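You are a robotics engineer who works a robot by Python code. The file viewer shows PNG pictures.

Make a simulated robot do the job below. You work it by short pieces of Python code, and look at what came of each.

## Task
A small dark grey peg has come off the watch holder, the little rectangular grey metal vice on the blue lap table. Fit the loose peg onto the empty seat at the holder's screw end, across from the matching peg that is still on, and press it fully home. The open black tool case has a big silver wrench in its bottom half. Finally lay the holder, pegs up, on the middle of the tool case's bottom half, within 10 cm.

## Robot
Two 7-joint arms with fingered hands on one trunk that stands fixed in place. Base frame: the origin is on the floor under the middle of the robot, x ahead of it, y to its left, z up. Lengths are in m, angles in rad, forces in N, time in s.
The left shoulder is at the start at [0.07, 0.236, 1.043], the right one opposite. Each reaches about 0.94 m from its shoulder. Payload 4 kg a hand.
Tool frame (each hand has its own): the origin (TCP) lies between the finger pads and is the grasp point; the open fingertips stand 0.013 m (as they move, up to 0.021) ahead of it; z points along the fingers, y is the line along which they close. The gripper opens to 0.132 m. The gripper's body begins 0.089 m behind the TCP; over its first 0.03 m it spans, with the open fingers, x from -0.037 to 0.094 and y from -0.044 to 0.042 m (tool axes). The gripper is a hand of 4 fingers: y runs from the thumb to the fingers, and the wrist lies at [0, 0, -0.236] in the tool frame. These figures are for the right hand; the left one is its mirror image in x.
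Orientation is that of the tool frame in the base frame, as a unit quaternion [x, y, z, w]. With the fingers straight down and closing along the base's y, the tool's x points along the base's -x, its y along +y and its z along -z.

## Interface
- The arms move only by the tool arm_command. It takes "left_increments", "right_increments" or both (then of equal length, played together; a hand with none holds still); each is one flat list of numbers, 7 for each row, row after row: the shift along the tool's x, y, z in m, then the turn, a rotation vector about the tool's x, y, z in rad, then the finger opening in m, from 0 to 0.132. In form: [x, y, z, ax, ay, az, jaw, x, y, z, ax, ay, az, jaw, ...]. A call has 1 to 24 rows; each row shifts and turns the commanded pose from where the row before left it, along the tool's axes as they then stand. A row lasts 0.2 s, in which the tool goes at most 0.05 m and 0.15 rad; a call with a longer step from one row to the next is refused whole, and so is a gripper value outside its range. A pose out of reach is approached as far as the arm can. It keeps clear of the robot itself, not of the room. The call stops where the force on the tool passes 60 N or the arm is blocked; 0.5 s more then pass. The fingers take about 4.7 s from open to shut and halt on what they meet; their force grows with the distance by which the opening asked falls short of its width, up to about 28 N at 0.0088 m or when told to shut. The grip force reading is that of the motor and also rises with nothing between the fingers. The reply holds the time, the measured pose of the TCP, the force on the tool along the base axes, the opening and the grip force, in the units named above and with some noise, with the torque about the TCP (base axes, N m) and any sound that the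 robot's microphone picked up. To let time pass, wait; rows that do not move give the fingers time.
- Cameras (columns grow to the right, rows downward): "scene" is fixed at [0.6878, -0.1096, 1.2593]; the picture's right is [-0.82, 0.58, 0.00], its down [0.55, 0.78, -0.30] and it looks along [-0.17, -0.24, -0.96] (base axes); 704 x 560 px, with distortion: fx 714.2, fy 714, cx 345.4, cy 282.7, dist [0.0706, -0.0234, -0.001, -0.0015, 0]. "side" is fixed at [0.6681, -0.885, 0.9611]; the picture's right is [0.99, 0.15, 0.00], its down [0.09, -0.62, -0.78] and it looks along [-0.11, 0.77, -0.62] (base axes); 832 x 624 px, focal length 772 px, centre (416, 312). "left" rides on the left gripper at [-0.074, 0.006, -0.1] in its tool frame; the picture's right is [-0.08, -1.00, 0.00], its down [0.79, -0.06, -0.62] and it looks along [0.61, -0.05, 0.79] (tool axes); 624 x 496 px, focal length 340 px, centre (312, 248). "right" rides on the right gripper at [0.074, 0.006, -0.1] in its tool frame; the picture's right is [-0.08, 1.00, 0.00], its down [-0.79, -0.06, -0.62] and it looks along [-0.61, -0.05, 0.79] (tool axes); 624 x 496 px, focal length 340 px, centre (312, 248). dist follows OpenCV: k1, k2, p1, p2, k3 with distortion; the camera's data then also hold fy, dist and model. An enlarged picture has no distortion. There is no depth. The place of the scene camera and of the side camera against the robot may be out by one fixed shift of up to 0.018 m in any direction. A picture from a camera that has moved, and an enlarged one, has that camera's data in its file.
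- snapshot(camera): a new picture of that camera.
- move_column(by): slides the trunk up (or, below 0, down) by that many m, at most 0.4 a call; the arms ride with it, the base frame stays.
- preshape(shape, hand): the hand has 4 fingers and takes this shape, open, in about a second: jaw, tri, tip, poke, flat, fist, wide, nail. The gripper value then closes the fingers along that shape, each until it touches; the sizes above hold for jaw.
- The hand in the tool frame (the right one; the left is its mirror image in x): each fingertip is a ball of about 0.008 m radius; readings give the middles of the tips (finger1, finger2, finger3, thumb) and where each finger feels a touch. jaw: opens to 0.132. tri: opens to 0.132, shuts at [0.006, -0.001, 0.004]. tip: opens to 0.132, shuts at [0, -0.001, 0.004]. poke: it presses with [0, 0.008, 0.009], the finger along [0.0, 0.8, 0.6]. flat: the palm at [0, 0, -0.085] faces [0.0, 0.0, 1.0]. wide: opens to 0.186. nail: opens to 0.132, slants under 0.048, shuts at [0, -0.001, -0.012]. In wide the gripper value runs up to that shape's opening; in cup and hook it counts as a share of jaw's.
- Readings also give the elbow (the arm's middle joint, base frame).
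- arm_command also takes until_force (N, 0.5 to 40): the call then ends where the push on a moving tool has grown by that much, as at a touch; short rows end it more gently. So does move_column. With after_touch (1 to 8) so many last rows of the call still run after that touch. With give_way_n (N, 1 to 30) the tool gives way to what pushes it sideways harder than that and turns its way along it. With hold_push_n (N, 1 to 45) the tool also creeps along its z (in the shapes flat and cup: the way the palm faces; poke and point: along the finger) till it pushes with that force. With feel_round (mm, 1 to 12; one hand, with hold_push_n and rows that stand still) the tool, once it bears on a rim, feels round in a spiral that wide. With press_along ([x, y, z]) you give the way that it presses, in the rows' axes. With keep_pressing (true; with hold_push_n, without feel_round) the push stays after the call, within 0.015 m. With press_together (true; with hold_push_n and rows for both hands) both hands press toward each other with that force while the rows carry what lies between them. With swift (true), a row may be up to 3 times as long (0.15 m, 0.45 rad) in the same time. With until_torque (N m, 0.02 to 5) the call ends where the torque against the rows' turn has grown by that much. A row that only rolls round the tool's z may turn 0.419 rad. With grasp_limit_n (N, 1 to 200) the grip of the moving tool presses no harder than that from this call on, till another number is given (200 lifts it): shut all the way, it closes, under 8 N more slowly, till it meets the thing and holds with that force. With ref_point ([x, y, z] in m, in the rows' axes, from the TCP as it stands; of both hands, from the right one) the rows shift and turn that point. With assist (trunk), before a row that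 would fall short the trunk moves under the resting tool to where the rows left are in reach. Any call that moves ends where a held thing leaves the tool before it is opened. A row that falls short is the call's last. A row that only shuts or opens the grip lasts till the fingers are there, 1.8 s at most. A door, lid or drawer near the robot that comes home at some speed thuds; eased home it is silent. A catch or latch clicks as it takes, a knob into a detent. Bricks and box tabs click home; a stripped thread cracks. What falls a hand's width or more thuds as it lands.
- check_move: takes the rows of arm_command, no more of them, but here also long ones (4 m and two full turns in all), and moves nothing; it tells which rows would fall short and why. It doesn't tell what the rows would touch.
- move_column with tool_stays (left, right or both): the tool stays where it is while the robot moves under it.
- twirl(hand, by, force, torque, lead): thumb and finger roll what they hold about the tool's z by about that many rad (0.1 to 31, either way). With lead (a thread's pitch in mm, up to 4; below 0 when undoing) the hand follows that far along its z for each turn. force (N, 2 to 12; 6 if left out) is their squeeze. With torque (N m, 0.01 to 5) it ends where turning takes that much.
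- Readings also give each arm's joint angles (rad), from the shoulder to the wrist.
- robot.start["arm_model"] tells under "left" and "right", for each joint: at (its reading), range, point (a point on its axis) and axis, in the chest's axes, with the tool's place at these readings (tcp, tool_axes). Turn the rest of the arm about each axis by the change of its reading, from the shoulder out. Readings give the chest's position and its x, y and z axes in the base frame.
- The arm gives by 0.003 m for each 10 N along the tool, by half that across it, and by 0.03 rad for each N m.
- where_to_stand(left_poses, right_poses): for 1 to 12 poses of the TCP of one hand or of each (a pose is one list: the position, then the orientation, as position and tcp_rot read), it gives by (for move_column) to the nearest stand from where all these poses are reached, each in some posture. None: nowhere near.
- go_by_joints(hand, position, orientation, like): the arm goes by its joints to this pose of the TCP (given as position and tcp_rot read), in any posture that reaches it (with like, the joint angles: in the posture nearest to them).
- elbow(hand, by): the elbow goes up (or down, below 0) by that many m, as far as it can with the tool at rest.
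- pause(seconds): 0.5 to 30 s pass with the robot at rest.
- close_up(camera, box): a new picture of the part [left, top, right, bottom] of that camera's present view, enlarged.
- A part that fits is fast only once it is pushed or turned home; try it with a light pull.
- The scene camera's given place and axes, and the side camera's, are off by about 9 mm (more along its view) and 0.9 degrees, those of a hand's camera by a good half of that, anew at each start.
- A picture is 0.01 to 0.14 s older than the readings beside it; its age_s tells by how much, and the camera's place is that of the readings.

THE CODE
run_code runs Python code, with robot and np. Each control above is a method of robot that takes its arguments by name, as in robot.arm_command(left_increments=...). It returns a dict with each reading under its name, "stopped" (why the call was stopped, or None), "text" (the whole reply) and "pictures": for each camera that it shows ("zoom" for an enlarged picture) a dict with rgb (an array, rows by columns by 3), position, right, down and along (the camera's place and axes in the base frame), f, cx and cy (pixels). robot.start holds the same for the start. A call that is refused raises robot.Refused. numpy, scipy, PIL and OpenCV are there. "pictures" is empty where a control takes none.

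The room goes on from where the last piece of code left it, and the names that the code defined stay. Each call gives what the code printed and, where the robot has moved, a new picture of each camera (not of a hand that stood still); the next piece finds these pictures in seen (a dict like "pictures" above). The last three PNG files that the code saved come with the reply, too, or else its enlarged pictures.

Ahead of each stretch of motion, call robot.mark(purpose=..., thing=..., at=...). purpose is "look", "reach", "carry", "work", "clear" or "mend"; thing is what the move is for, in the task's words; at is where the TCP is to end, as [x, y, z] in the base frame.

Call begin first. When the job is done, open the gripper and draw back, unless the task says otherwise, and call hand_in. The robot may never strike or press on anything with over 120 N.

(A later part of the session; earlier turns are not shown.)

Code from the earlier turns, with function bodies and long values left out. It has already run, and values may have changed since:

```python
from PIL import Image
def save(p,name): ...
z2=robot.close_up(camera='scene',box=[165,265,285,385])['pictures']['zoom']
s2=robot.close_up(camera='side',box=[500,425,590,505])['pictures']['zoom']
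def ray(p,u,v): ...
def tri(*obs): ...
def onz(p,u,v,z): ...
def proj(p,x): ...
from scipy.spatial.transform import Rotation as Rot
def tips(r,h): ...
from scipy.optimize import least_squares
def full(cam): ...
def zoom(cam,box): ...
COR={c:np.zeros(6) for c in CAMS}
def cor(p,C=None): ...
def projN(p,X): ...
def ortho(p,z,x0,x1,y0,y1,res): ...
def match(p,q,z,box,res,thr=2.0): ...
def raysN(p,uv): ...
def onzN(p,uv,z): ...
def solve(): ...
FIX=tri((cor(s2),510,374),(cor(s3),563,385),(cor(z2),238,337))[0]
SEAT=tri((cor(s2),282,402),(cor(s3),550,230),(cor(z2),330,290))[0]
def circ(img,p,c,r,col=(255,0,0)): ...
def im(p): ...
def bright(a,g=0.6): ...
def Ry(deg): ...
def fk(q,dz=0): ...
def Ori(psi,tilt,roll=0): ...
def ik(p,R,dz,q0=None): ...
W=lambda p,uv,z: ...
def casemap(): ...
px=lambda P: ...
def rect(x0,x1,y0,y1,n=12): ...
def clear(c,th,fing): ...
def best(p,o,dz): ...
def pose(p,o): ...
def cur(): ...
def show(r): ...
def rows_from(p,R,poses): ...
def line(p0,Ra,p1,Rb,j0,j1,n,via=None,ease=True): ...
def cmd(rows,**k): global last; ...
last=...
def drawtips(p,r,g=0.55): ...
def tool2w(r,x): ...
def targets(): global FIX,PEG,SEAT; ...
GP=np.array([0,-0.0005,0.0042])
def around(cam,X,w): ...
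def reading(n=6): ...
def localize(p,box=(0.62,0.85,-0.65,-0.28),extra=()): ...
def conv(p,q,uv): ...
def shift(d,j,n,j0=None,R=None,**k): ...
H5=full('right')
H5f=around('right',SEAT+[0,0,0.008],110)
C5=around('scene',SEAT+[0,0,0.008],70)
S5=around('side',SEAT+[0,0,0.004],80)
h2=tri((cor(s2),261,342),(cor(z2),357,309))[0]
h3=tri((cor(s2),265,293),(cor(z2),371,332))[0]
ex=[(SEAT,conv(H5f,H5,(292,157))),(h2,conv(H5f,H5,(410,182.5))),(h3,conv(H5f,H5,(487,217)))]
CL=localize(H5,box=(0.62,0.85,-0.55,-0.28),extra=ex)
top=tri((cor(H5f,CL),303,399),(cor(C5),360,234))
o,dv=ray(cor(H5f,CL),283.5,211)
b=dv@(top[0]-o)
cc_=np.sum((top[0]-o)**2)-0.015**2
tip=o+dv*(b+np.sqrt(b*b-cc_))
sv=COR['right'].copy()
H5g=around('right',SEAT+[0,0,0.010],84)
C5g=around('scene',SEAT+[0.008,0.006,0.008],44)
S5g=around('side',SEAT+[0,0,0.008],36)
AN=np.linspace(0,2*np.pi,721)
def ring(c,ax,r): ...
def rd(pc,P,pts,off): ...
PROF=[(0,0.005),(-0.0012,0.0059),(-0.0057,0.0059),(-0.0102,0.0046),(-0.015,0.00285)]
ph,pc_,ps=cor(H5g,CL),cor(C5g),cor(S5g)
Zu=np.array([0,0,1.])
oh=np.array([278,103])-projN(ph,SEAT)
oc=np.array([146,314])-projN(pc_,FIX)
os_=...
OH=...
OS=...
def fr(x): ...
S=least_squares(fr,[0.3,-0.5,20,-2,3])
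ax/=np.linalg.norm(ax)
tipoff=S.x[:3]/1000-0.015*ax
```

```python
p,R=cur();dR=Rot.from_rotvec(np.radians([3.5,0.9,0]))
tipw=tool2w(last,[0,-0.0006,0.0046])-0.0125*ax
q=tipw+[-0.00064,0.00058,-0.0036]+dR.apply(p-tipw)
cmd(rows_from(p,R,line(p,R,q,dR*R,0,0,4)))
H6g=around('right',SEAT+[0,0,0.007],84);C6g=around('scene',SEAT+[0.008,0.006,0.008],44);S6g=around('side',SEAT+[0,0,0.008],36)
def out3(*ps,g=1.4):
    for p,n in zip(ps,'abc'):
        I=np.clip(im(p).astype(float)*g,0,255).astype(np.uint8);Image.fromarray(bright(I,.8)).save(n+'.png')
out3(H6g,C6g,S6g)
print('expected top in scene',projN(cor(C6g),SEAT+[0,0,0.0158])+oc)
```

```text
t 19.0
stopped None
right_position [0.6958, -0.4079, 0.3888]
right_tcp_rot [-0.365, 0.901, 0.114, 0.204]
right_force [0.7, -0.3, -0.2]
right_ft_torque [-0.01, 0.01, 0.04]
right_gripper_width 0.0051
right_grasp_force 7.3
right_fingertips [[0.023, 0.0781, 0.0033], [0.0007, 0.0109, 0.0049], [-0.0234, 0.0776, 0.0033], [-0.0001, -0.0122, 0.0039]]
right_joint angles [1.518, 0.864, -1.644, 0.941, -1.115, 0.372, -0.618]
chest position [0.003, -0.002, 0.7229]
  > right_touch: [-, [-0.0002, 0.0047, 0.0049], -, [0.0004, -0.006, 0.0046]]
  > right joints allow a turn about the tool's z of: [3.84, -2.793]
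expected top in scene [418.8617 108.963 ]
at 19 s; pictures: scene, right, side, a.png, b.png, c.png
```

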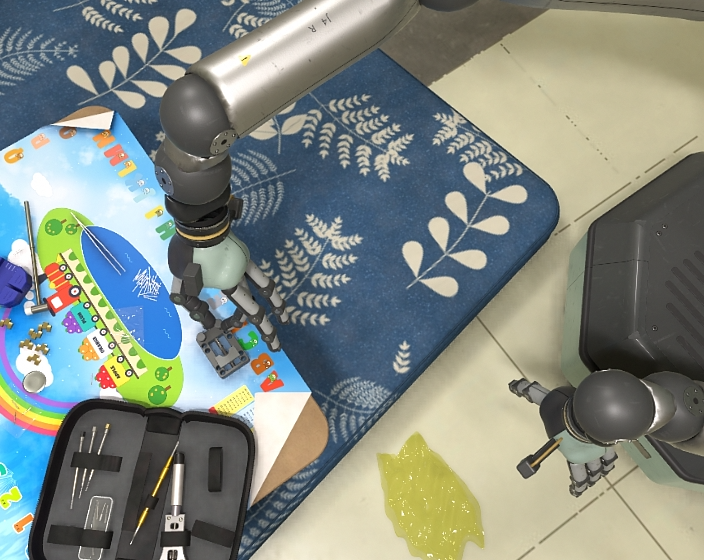

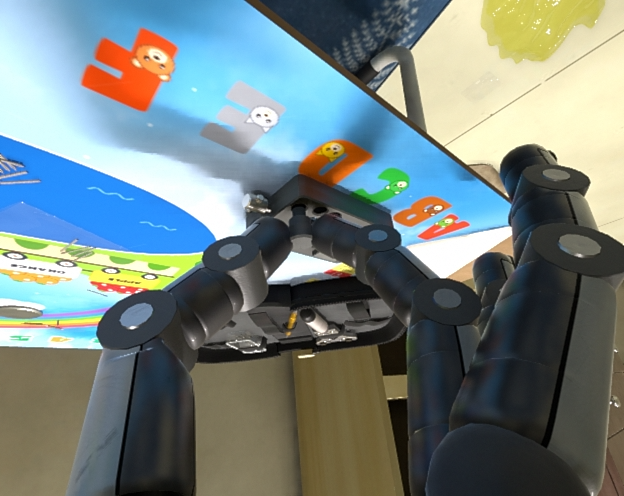

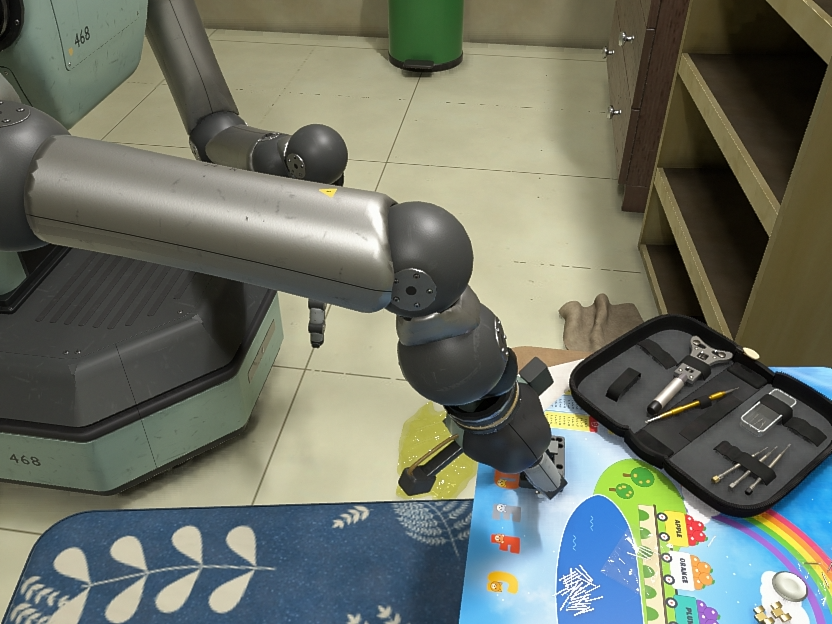

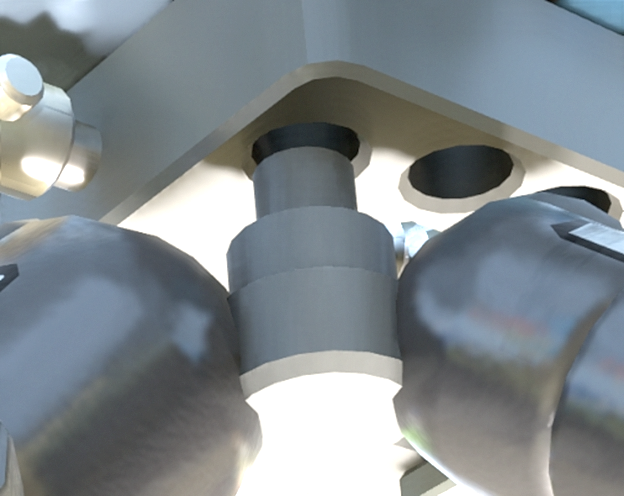

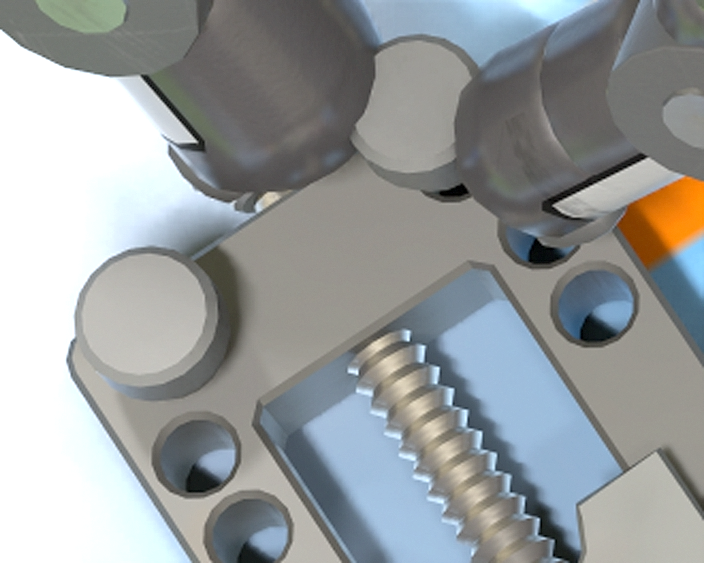

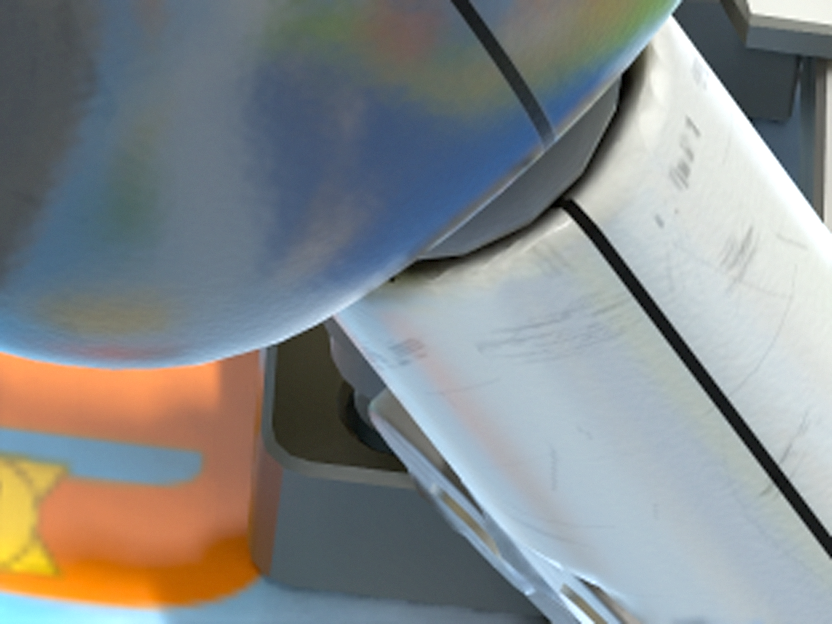

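```python
p,R=cur()
robot.mark(purpose='work',thing='loose peg into the empty seat',at=[float(v) for v in p+[0,0,-0.007]])
P=[(p+[0.00015,0.0003,-0.0005],R,0.0)]+[(p+[0.00015,0.0003,-0.0005-0.0008*i],R,0.0) for i in range(1,10)]
cmd(rows_from(p,R,P),until_force=5)
H7g=around('right',SEAT+[0,0,0.005],110);C7g=around('scene',SEAT+[0.008,0.006,0.008],44)
out3(H7g,C7g)
print('expected top in scene when home',projN(cor(C7g),np.r_[SEAT[:2],FIX[2]])+oc)
```

```text
t 21.4
stopped stopped in row 10 (right hand): the force on the tool changed by as much as was asked; the commanded pose now lies on the row's line, as far along as the tool got
right_position [0.6951, -0.4091, 0.3852]
right_tcp_rot [-0.365, 0.901, 0.114, 0.204]
right_force [0.1, -0.8, 1.1]
right_ft_torque [-0.02, 0.0, 0.03]
right_gripper_width 0.0052
right_grasp_force 7.1
right_fingertips [[0.023, 0.0781, 0.0033], [-0.0006, 0.0096, 0.0044], [-0.0234, 0.0776, 0.0033], [-0.0001, -0.0122, 0.0039]]
right_joint angles [1.51, 0.864, -1.642, 0.941, -1.108, 0.368, -0.618]
chest position [0.0029, -0.0019, 0.7228]
  > right_touch: [-, [0.0012, 0.0059, 0.007], -, [-0.0003, -0.0064, 0.0031]]
  > right joints allow a turn about the tool's z of: [3.84, -2.793]
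  > stopped in row 10 (right hand): the force on the tool changed by as much as was asked; the commanded pose now lies on the row's line, as far along as the tool got
expected top in scene when home [430.9598 126.3414]
at 21 s; pictures: scene, right, side, a.png, b.png
```

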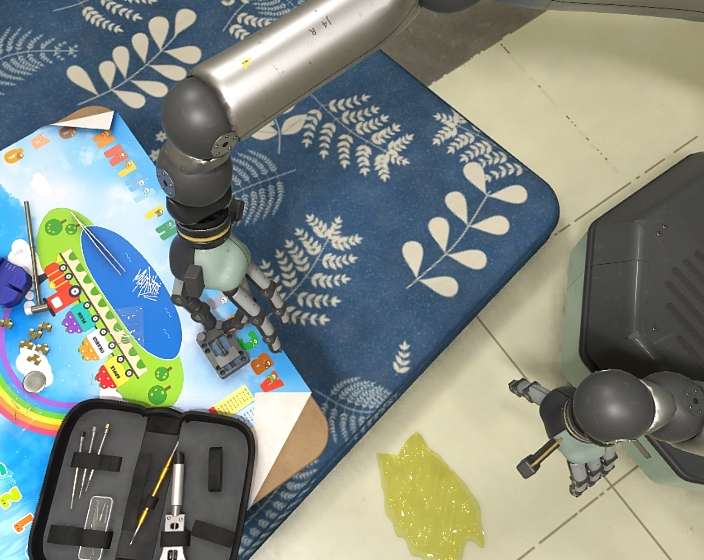

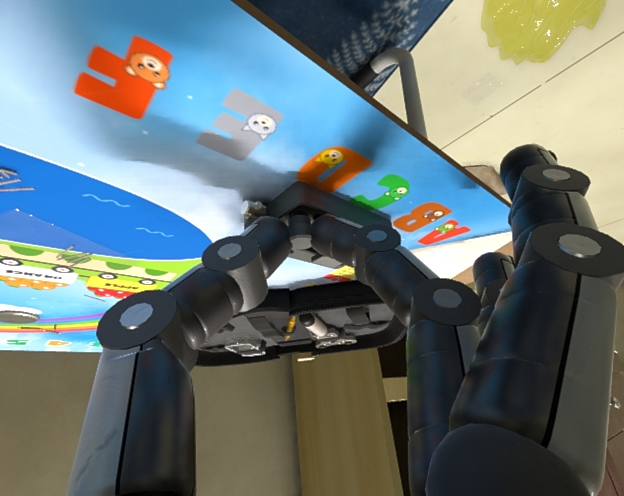

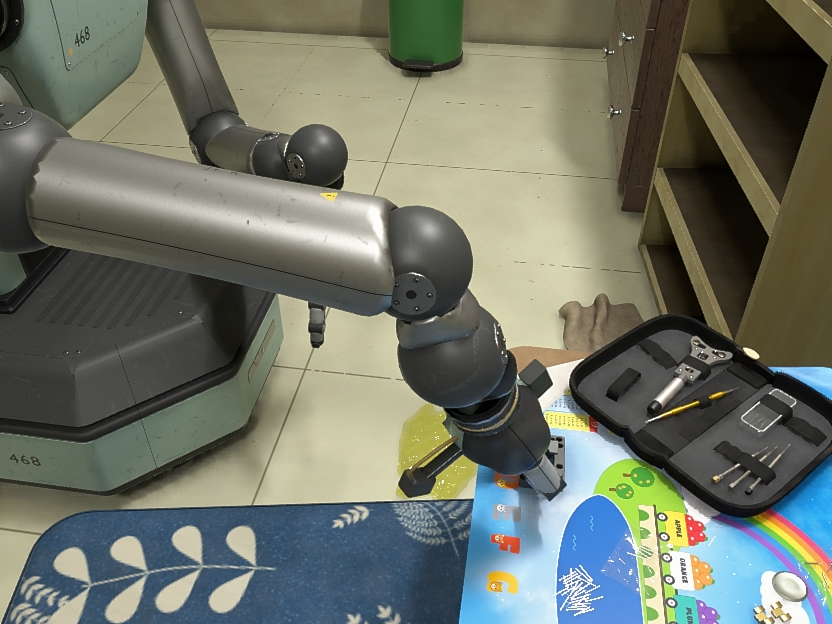

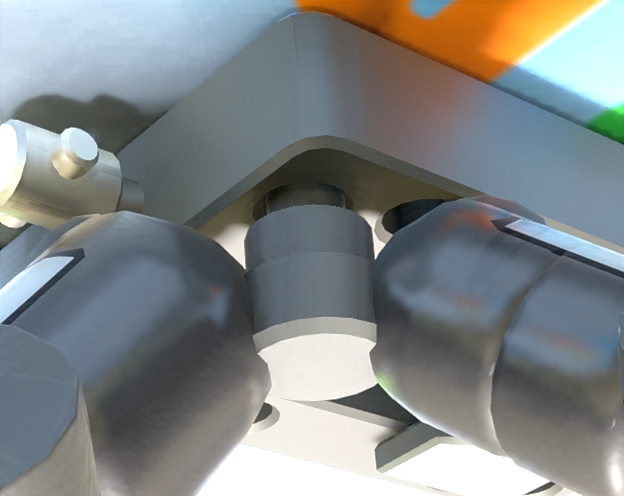

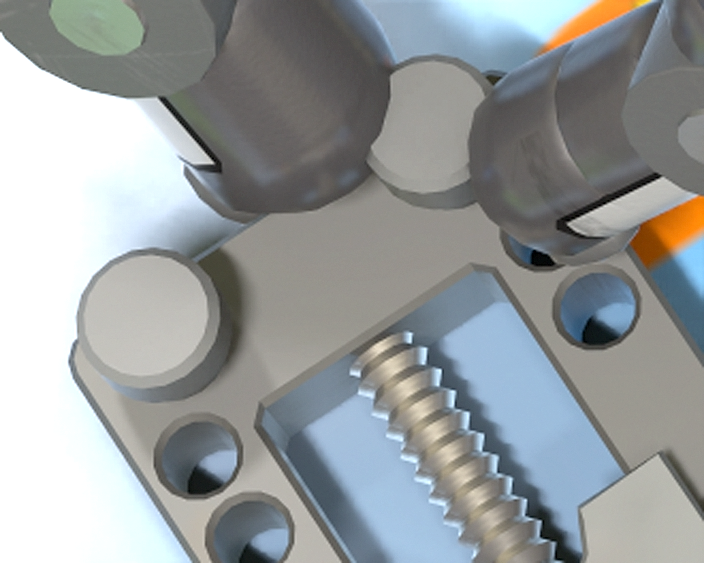

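```python
p,R=cur();down=[float(v) for v in R.inv().apply([0,0,-1])]
cmd([0,0,0,0,0,0,0.0]*7,grasp_limit_n=14,hold_push_n=14,press_along=down)
H8g=around('right',SEAT+[0,0,0.005],110);C8g=around('scene',SEAT+[0.008,0.006,0.008],44)
out3(H8g,C8g,g=1.8)
```

```text
t 23.1
stopped None
right_position [0.6942, -0.4067, 0.3856]
right_tcp_rot [-0.365, 0.901, 0.117, 0.205]
right_force [-3.1, 1.2, 15.1]
right_ft_torque [0.11, 0.14, 0.02]
right_gripper_width 0.0072
right_grasp_force 13.9
right_fingertips [[0.023, 0.0781, 0.0033], [-0.0001, 0.0105, 0.0041], [-0.0234, 0.0776, 0.0033], [0.0, -0.0115, 0.0034]]
right_joint angles [1.504, 0.857, -1.644, 0.923, -1.105, 0.382, -0.627]
chest position [0.0001, -0.0001, 0.7214]
  > right_mean force: [-2.63, 0.35, 11.99]
  > right_touch: [-, [0.0017, 0.007, 0.009], -, [0.0007, -0.006, 0.0048]]
  > right joints allow a turn about the tool's z of: [4.014, -2.793]
at 23 s; pictures: scene, side, a.png, b.png
```

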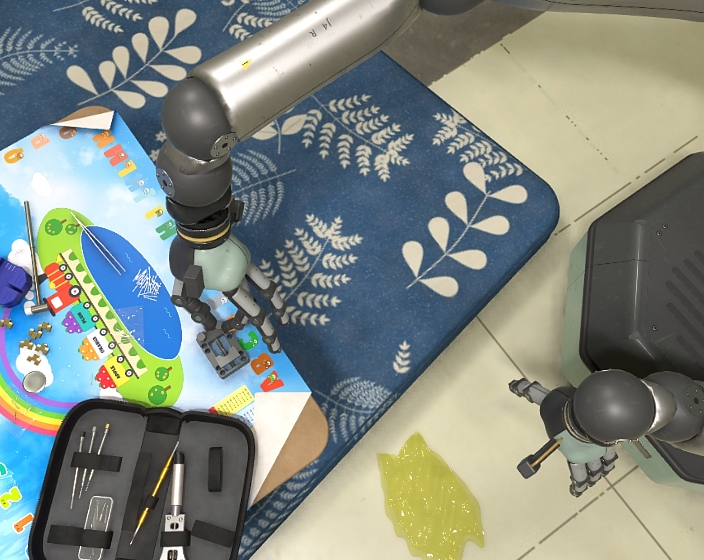

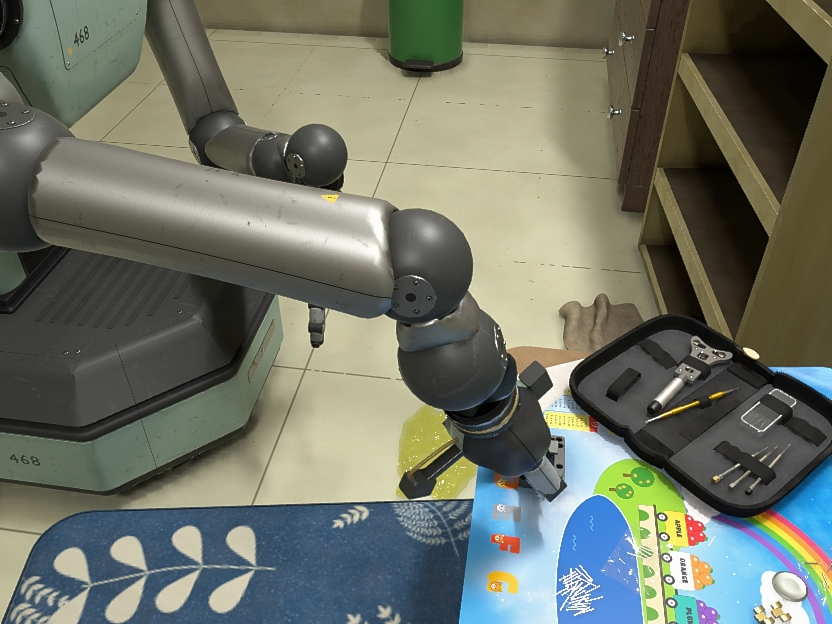

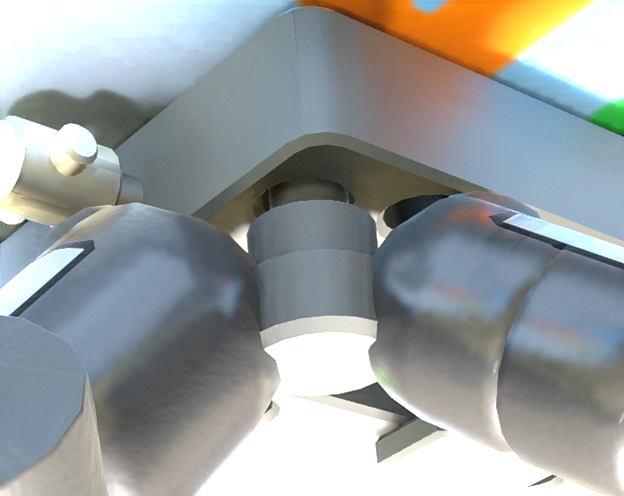

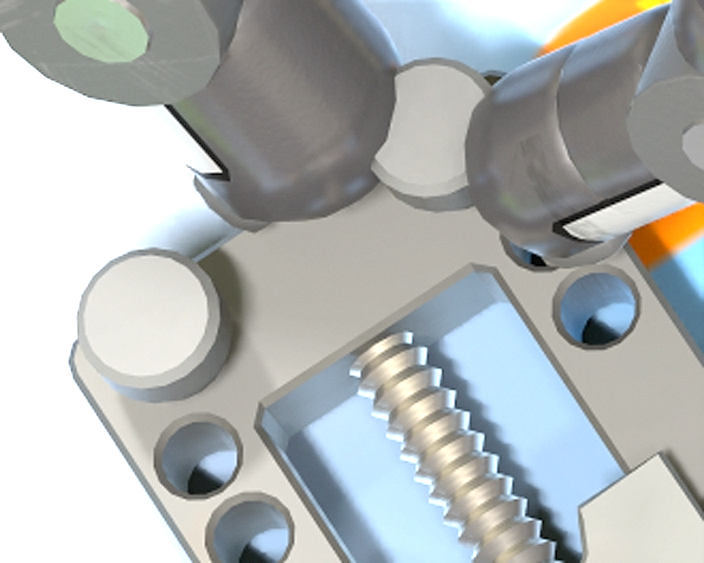

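```python
last=robot.pause(seconds=0.5);show(last)
```

```text
t 23.6
stopped None
right_position [0.6942, -0.4067, 0.3856]
right_tcp_rot [-0.365, 0.901, 0.117, 0.205]
right_force [-2.8, 0.6, 14.1]
right_ft_torque [0.11, 0.11, 0.04]
right_gripper_width 0.0072
right_grasp_force 13.8
right_fingertips [[0.023, 0.0781, 0.0033], [-0.0001, 0.0105, 0.0041], [-0.0234, 0.0776, 0.0033], [0.0, -0.0115, 0.0034]]
right_joint angles [1.504, 0.857, -1.644, 0.923, -1.105, 0.382, -0.627]
chest position [0.0001, -0.0001, 0.7214]
  > right_mean force: [-3.42, 0.29, 14.71]
  > right_touch: [-, [0.0017, 0.0067, 0.009], -, [0.0005, -0.0063, 0.0045]]
at 24 s; pictures: scene, side
```

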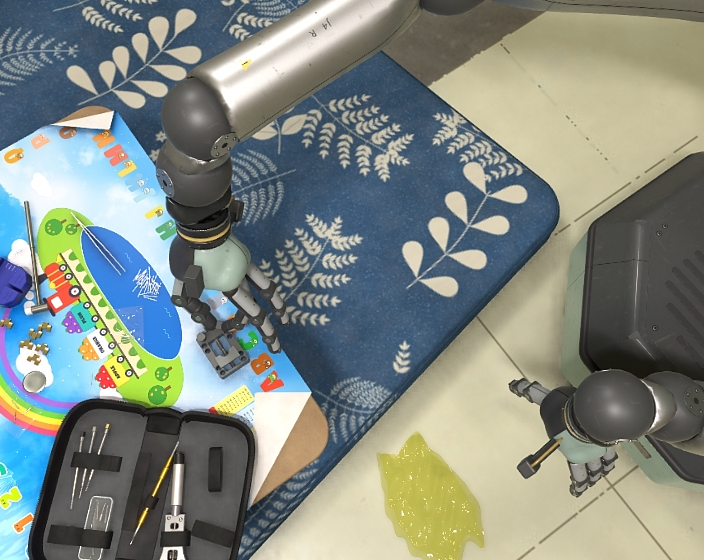

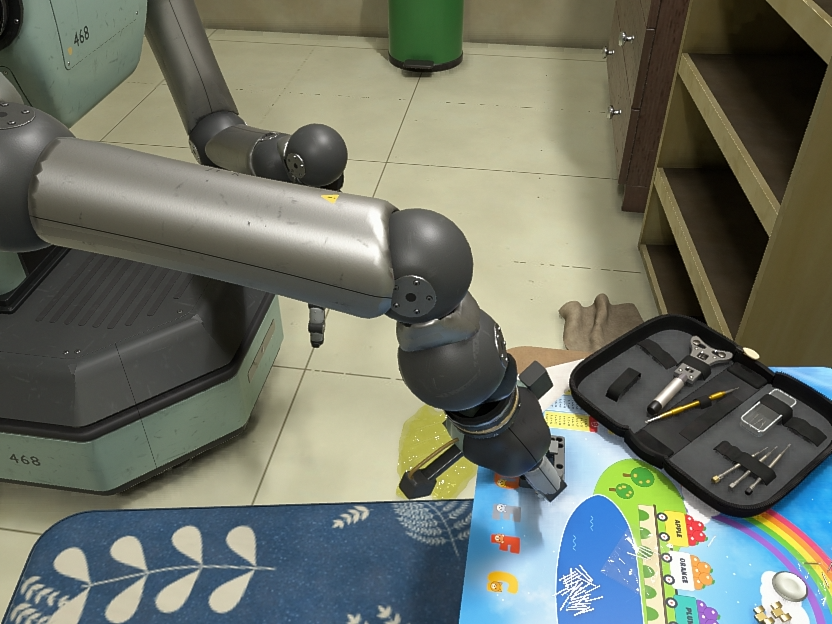

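```python
robot.mark(purpose='work',thing='press the peg fully home',at=[0.695,-0.407,0.394])
cmd([0,0,0,0,0,0,0.0]*4,grasp_limit_n=7,hold_push_n=1,press_along=down)
if abs(last['right_force'][2])<4:
    p,R=cur()
    P=[(p+[0,0,0.0005],R,0.018),(p+[0,0,0.0008],R,0.018),(p+[0,0,0.0008],R,0.018),(p+[0,0,0.002],R,0.018),(p+[0,0,0.008],R,0.018),(p+[0,0,0.014],R,0.018),(p+[0,0,0.016],R,0.016)]
    cmd(rows_from(p,R,P))
H9g=around('right',SEAT+[0,0,0.012],150);C9g=around('scene',SEAT+[0.008,0.006,0.008],60);S9g=around('side',SEAT+[0.008,0,0.008],70)
out3(H9g,C9g,S9g,g=1.5)
```

```text
t 24.5
stopped None
right_position [0.6955, -0.407, 0.3859]
right_tcp_rot [-0.365, 0.901, 0.113, 0.203]
right_force [0.4, 0.3, 1.5]
right_ft_torque [0.0, 0.01, -0.02]
right_gripper_width 0.0064
right_grasp_force 6.6
right_fingertips [[0.0231, 0.0774, 0.0041], [0.0009, 0.0109, 0.0052], [-0.0226, 0.0764, 0.0037], [-0.0005, -0.0126, 0.0023]]
right_joint angles [1.51, 0.86, -1.641, 0.935, -1.11, 0.37, -0.621]
chest position [0.0017, -0.0012, 0.7211]
  > right_mean force: [-0.84, -0.13, 5.05]
  > right_touch: [-, [0.0009, 0.0053, 0.0067], -, [0.0, -0.0057, 0.0035]]
  > right joints allow a turn about the tool's z of: [3.84, -2.793]
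t 27.2
stopped None
right_position [0.6942, -0.4078, 0.4023]
right_tcp_rot [-0.365, 0.901, 0.114, 0.204]
right_force [0.1, -0.2, 0.2]
right_ft_torque [0.0, -0.02, 0.0]
right_gripper_width 0.0149
right_grasp_force 0.0
right_fingertips [[0.0229, 0.0982, -0.0075], [0.0, 0.013, 0.0048], [-0.0223, 0.0983, -0.0082], [0.0, -0.0151, 0.0025]]
right_joint angles [1.539, 0.867, -1.637, 0.946, -1.141, 0.368, -0.62]
chest position [0.0018, -0.0012, 0.7212]
  > right joints allow a turn about the tool's z of: [3.84, -2.793]
at 27 s; pictures: scene, right, side, a.png, b.png, c.png
```

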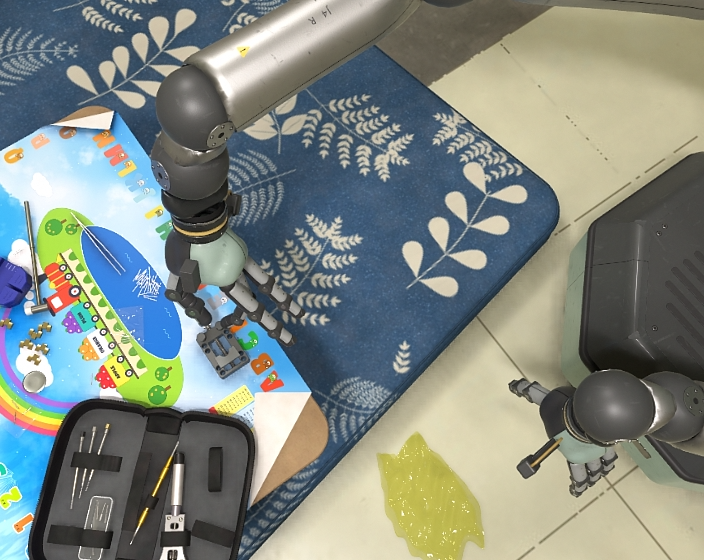

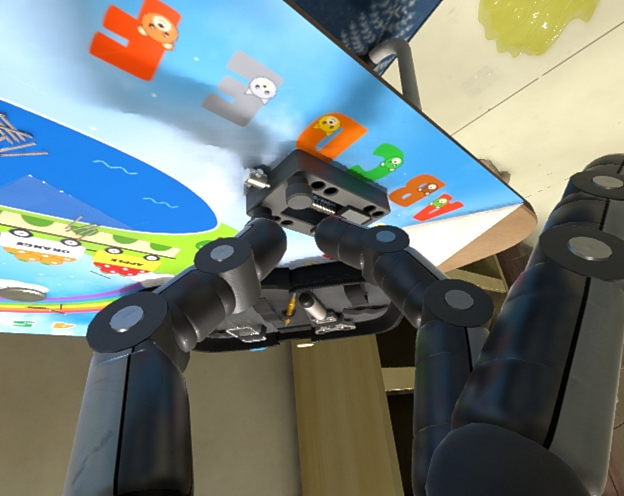

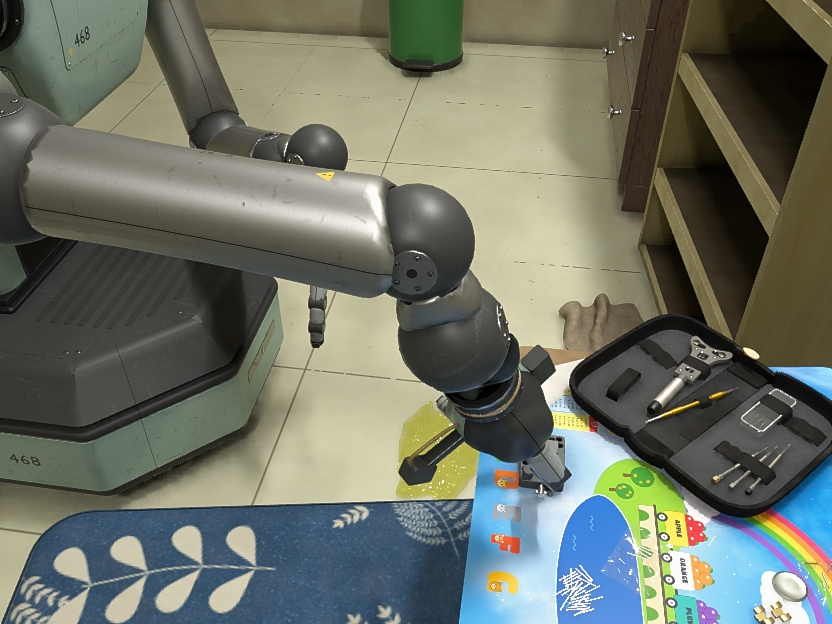

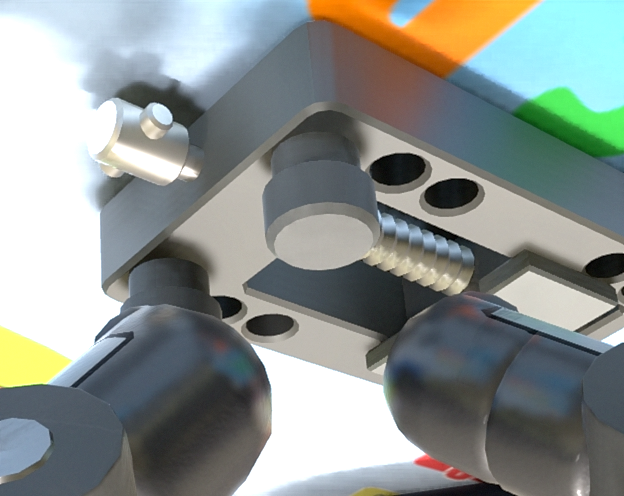

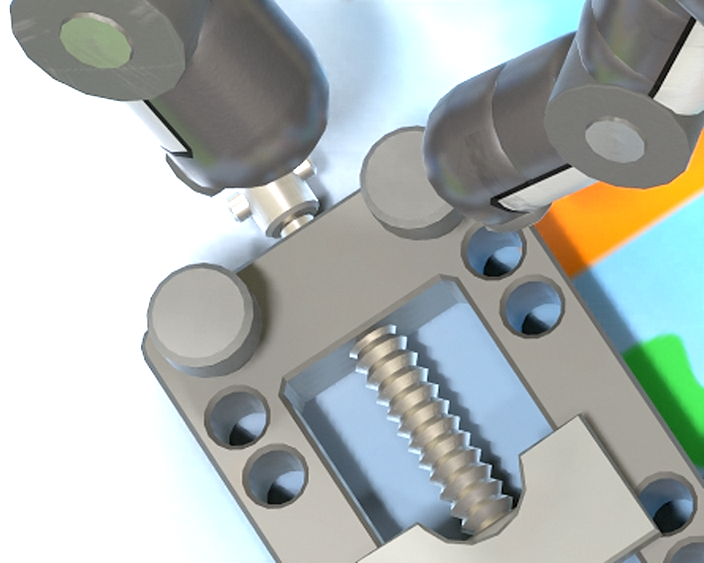

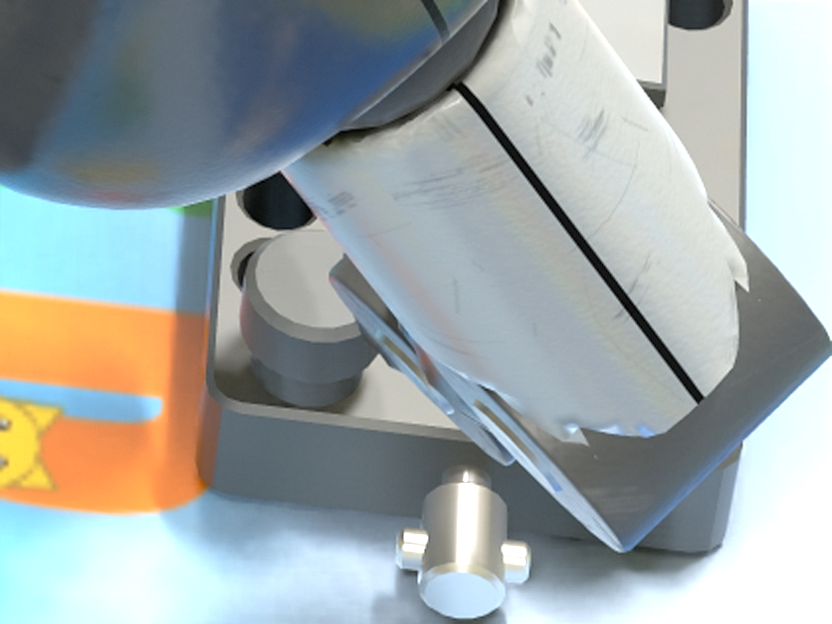

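```python
t1=tri((cor(S9g),314,279),(cor(C9g),413,177));print(t1,t1[0]-SEAT,tri((cor(s2),510,374),(cor(C5g),146,314)),FIX-SEAT)
print(onz(cor(C9g),200,314,FIX[2])-FIX)
I=bright(im(S9g),.6)
for dz,r in PROF[:4]: circ(I,S9g,np.r_[SEAT[:2],FIX[2]]+[0,0.0003,dz],r,(0,255,0))
Image.fromarray(I).save('a.png')
I=bright(im(s2),.6)
for dz,r in PROF[:4]: circ(I,s2,FIX+[0,0,dz],r,(0,255,0))
Image.fromarray(I).save('b.png')
print(tool2w(last,GP)-t1[0])
```

```text
(array([ 0.6969, -0.4051,  0.3814]), [0.0001, 0.0001]) [-0.0003  0.0004  0.0099] (array([ 0.7239, -0.4056,  0.3817]), [0.0, 0.0]) [ 0.027  -0.      0.0103]
[-0.0002  0.0003 -0.    ]
[-0.0011 -0.0016  0.0171]
at 27 s; pictures: a.png, b.png
```

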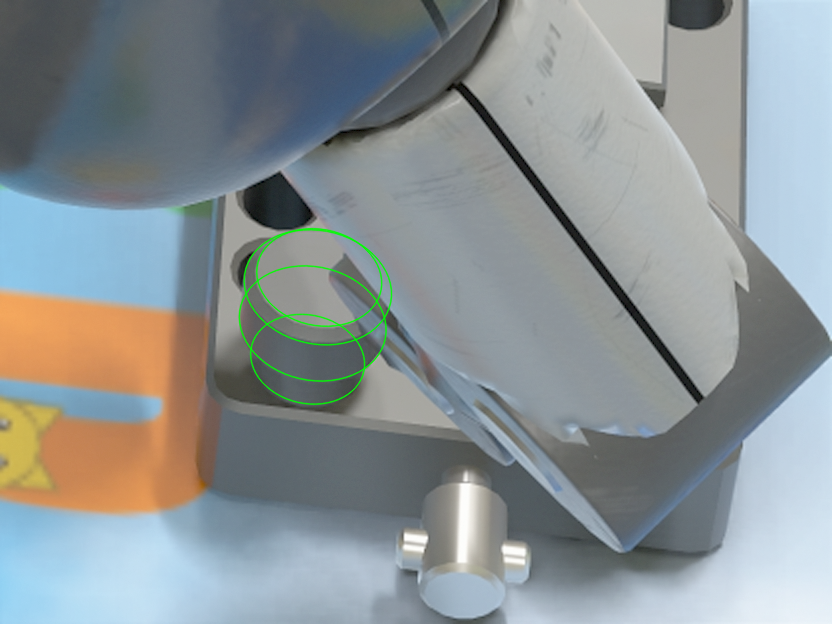

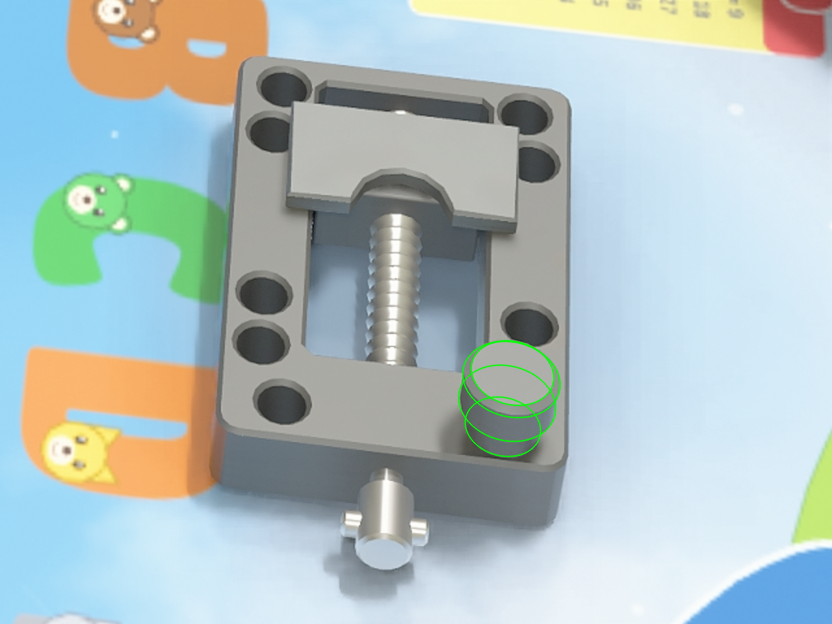

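```python
p,R=cur();down=[float(v) for v in R.inv().apply([0,0,-1])]
P=[(p+[0,0,-0.001*i],R,0.0) for i in (1,2,3,4,5,6)]
cmd(rows_from(p,R,P),grasp_limit_n=20)
cmd([0,0,0,0,0,0,0.0]*12,hold_push_n=20,press_along=down)
Hg=around('right',SEAT+[0,0,0.010],130);Cg=around('scene',SEAT+[0.008,0.006,0.008],60);Sg=around('side',SEAT+[0.008,0,0.008],70)
out3(Hg,Cg,Sg,g=1.5)
```

```text
t 28.9
stopped None
right_position [0.695, -0.4074, 0.3955]
right_tcp_rot [-0.366, 0.901, 0.113, 0.202]
right_force [-0.5, -0.2, 2.0]
right_ft_torque [0.01, 0.0, 0.03]
right_gripper_width 0.0002
right_grasp_force 2.5
right_fingertips [[0.0227, 0.0896, -0.0016], [0.0001, 0.0061, 0.0045], [-0.0236, 0.0887, -0.0006], [0.0002, -0.0088, 0.0032]]
right_joint angles [1.529, 0.864, -1.639, 0.939, -1.131, 0.37, -0.623]
chest position [0.0017, -0.0012, 0.7212]
  > right joints allow a turn about the tool's z of: [3.84, -2.793]
  > heard: snap
t 31.8
stopped None
right_position [0.6978, -0.4065, 0.3939]
right_tcp_rot [-0.366, 0.899, 0.113, 0.211]
right_force [0.3, 1.2, 17.3]
right_ft_torque [0.03, -0.04, -0.04]
right_gripper_width 0.0017
right_grasp_force 20.4
right_fingertips [[0.0227, 0.0919, -0.0026], [0.0, 0.0042, 0.0026], [-0.0231, 0.0876, 0.0005], [-0.0004, -0.0068, 0.0027]]
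right_joint angles [1.513, 0.862, -1.634, 0.934, -1.11, 0.372, -0.627]
chest position [0.0011, -0.0003, 0.7237]
  > right_mean force: [-1.57, 0.29, 17.12]
  > right joints allow a turn about the tool's z of: [4.014, -2.793]
at 32 s; pictures: scene, right, side, a.png, b.png, c.png
```

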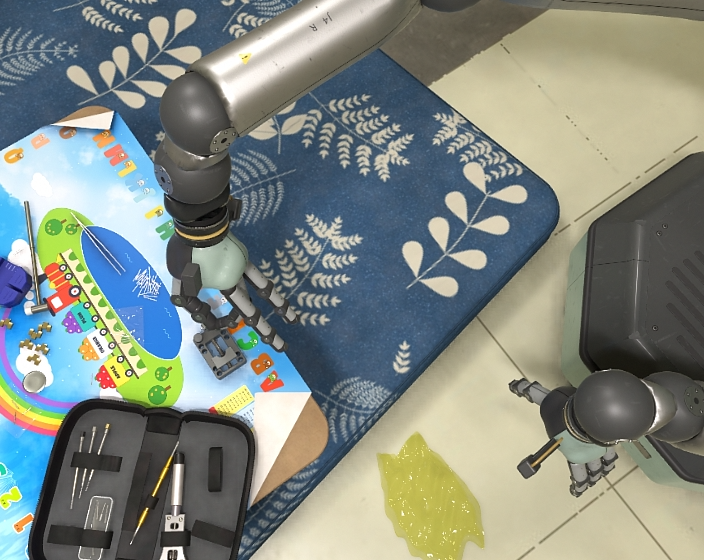

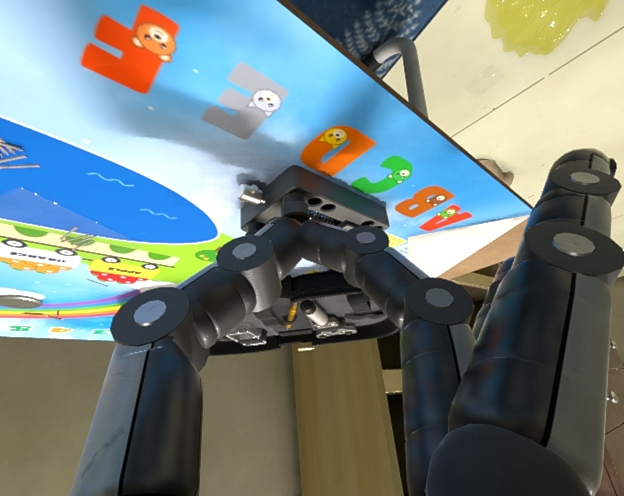

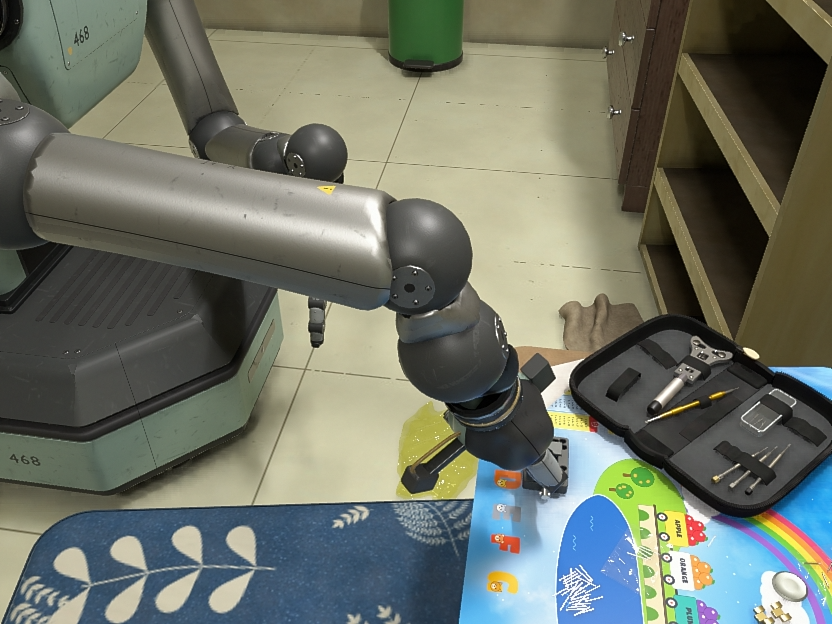

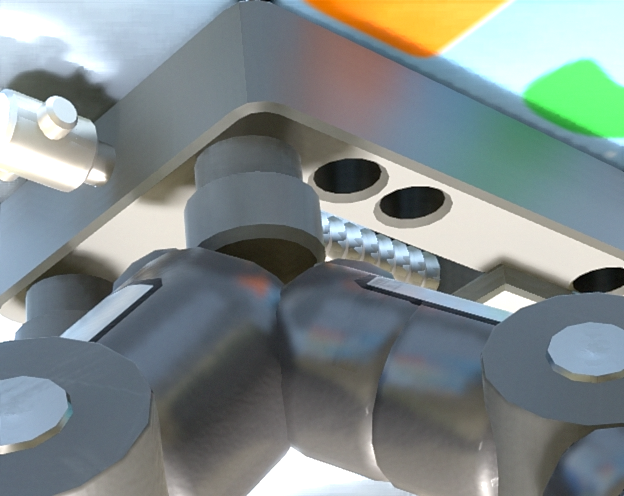

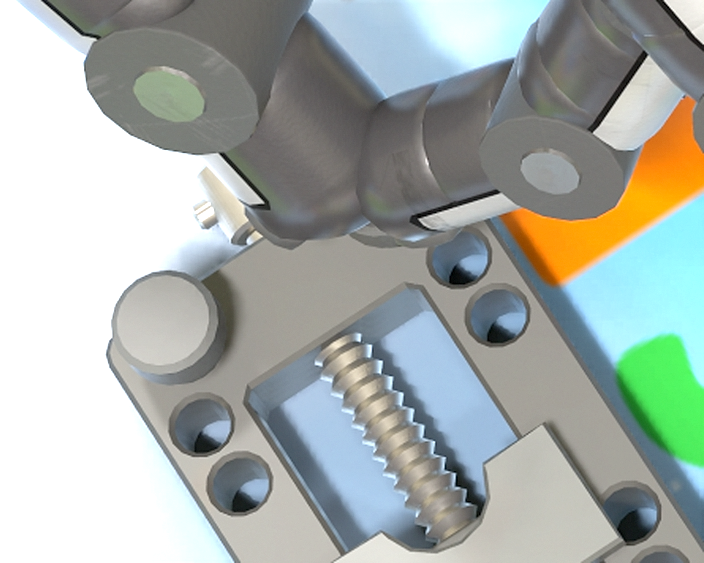

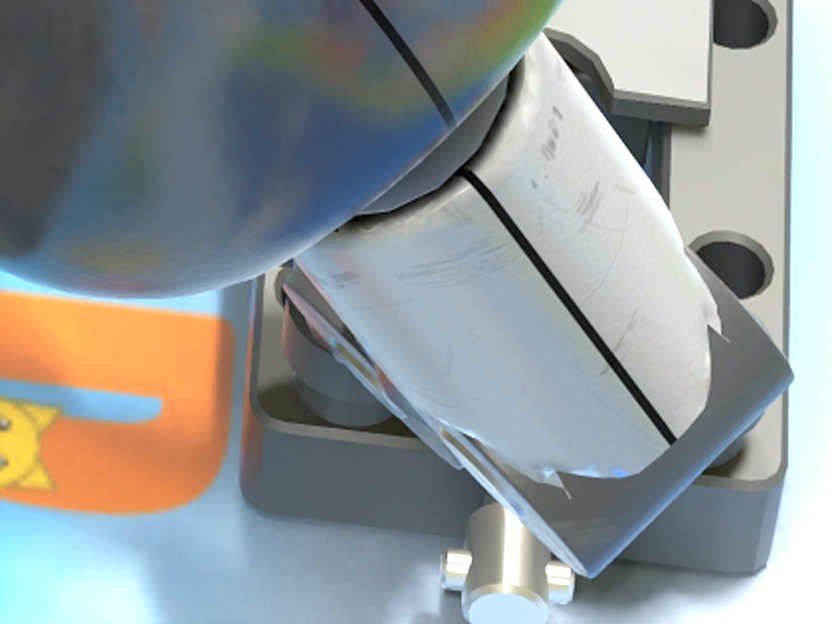

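```python
robot.mark(purpose='work',thing='check the peg with a light pull',at=[0.699,-0.409,0.386])
p,R=cur()
P=[(p+[0,0,0.004],R,0.0),(p+[0,0,0.009],R,0.0),(p+[0,0,0.012],R,0.0),(p+[0.0005,-0.0005,0.013],R,0.006),(p+[0.001,-0.001,0.013],R,0.020),(p+[0.001,-0.001,0.013],R,0.020)]
cmd(rows_from(p,R,P),grasp_limit_n=6)
Hf=full('right');Hg=around('right',SEAT+[0.003,0,0.014],160);Cg=around('scene',SEAT+[0.008,0.004,0.008],70);Sg=around('side',SEAT+[0.010,0,0.008],70)
out3(Hg,Cg,Sg,g=1.3)
```

```text
t 33.9
stopped None
right_position [0.696, -0.4084, 0.3953]
right_tcp_rot [-0.364, 0.902, 0.113, 0.203]
right_force [0.2, 0.4, 0.3]
right_ft_torque [-0.03, -0.01, -0.01]
right_gripper_width 0.0203
right_grasp_force 0.1
right_fingertips [[0.0235, 0.1027, -0.0115], [0.0, 0.0182, 0.0055], [-0.0226, 0.1016, -0.012], [0.0, -0.0201, 0.0031]]
right_joint angles [1.525, 0.859, -1.637, 0.927, -1.133, 0.372, -0.628]
chest position [0.0017, -0.0013, 0.7236]
  > right joints allow a turn about the tool's z of: [3.84, -2.793]
at 34 s; pictures: scene, right, side, a.png, b.png, c.png
```

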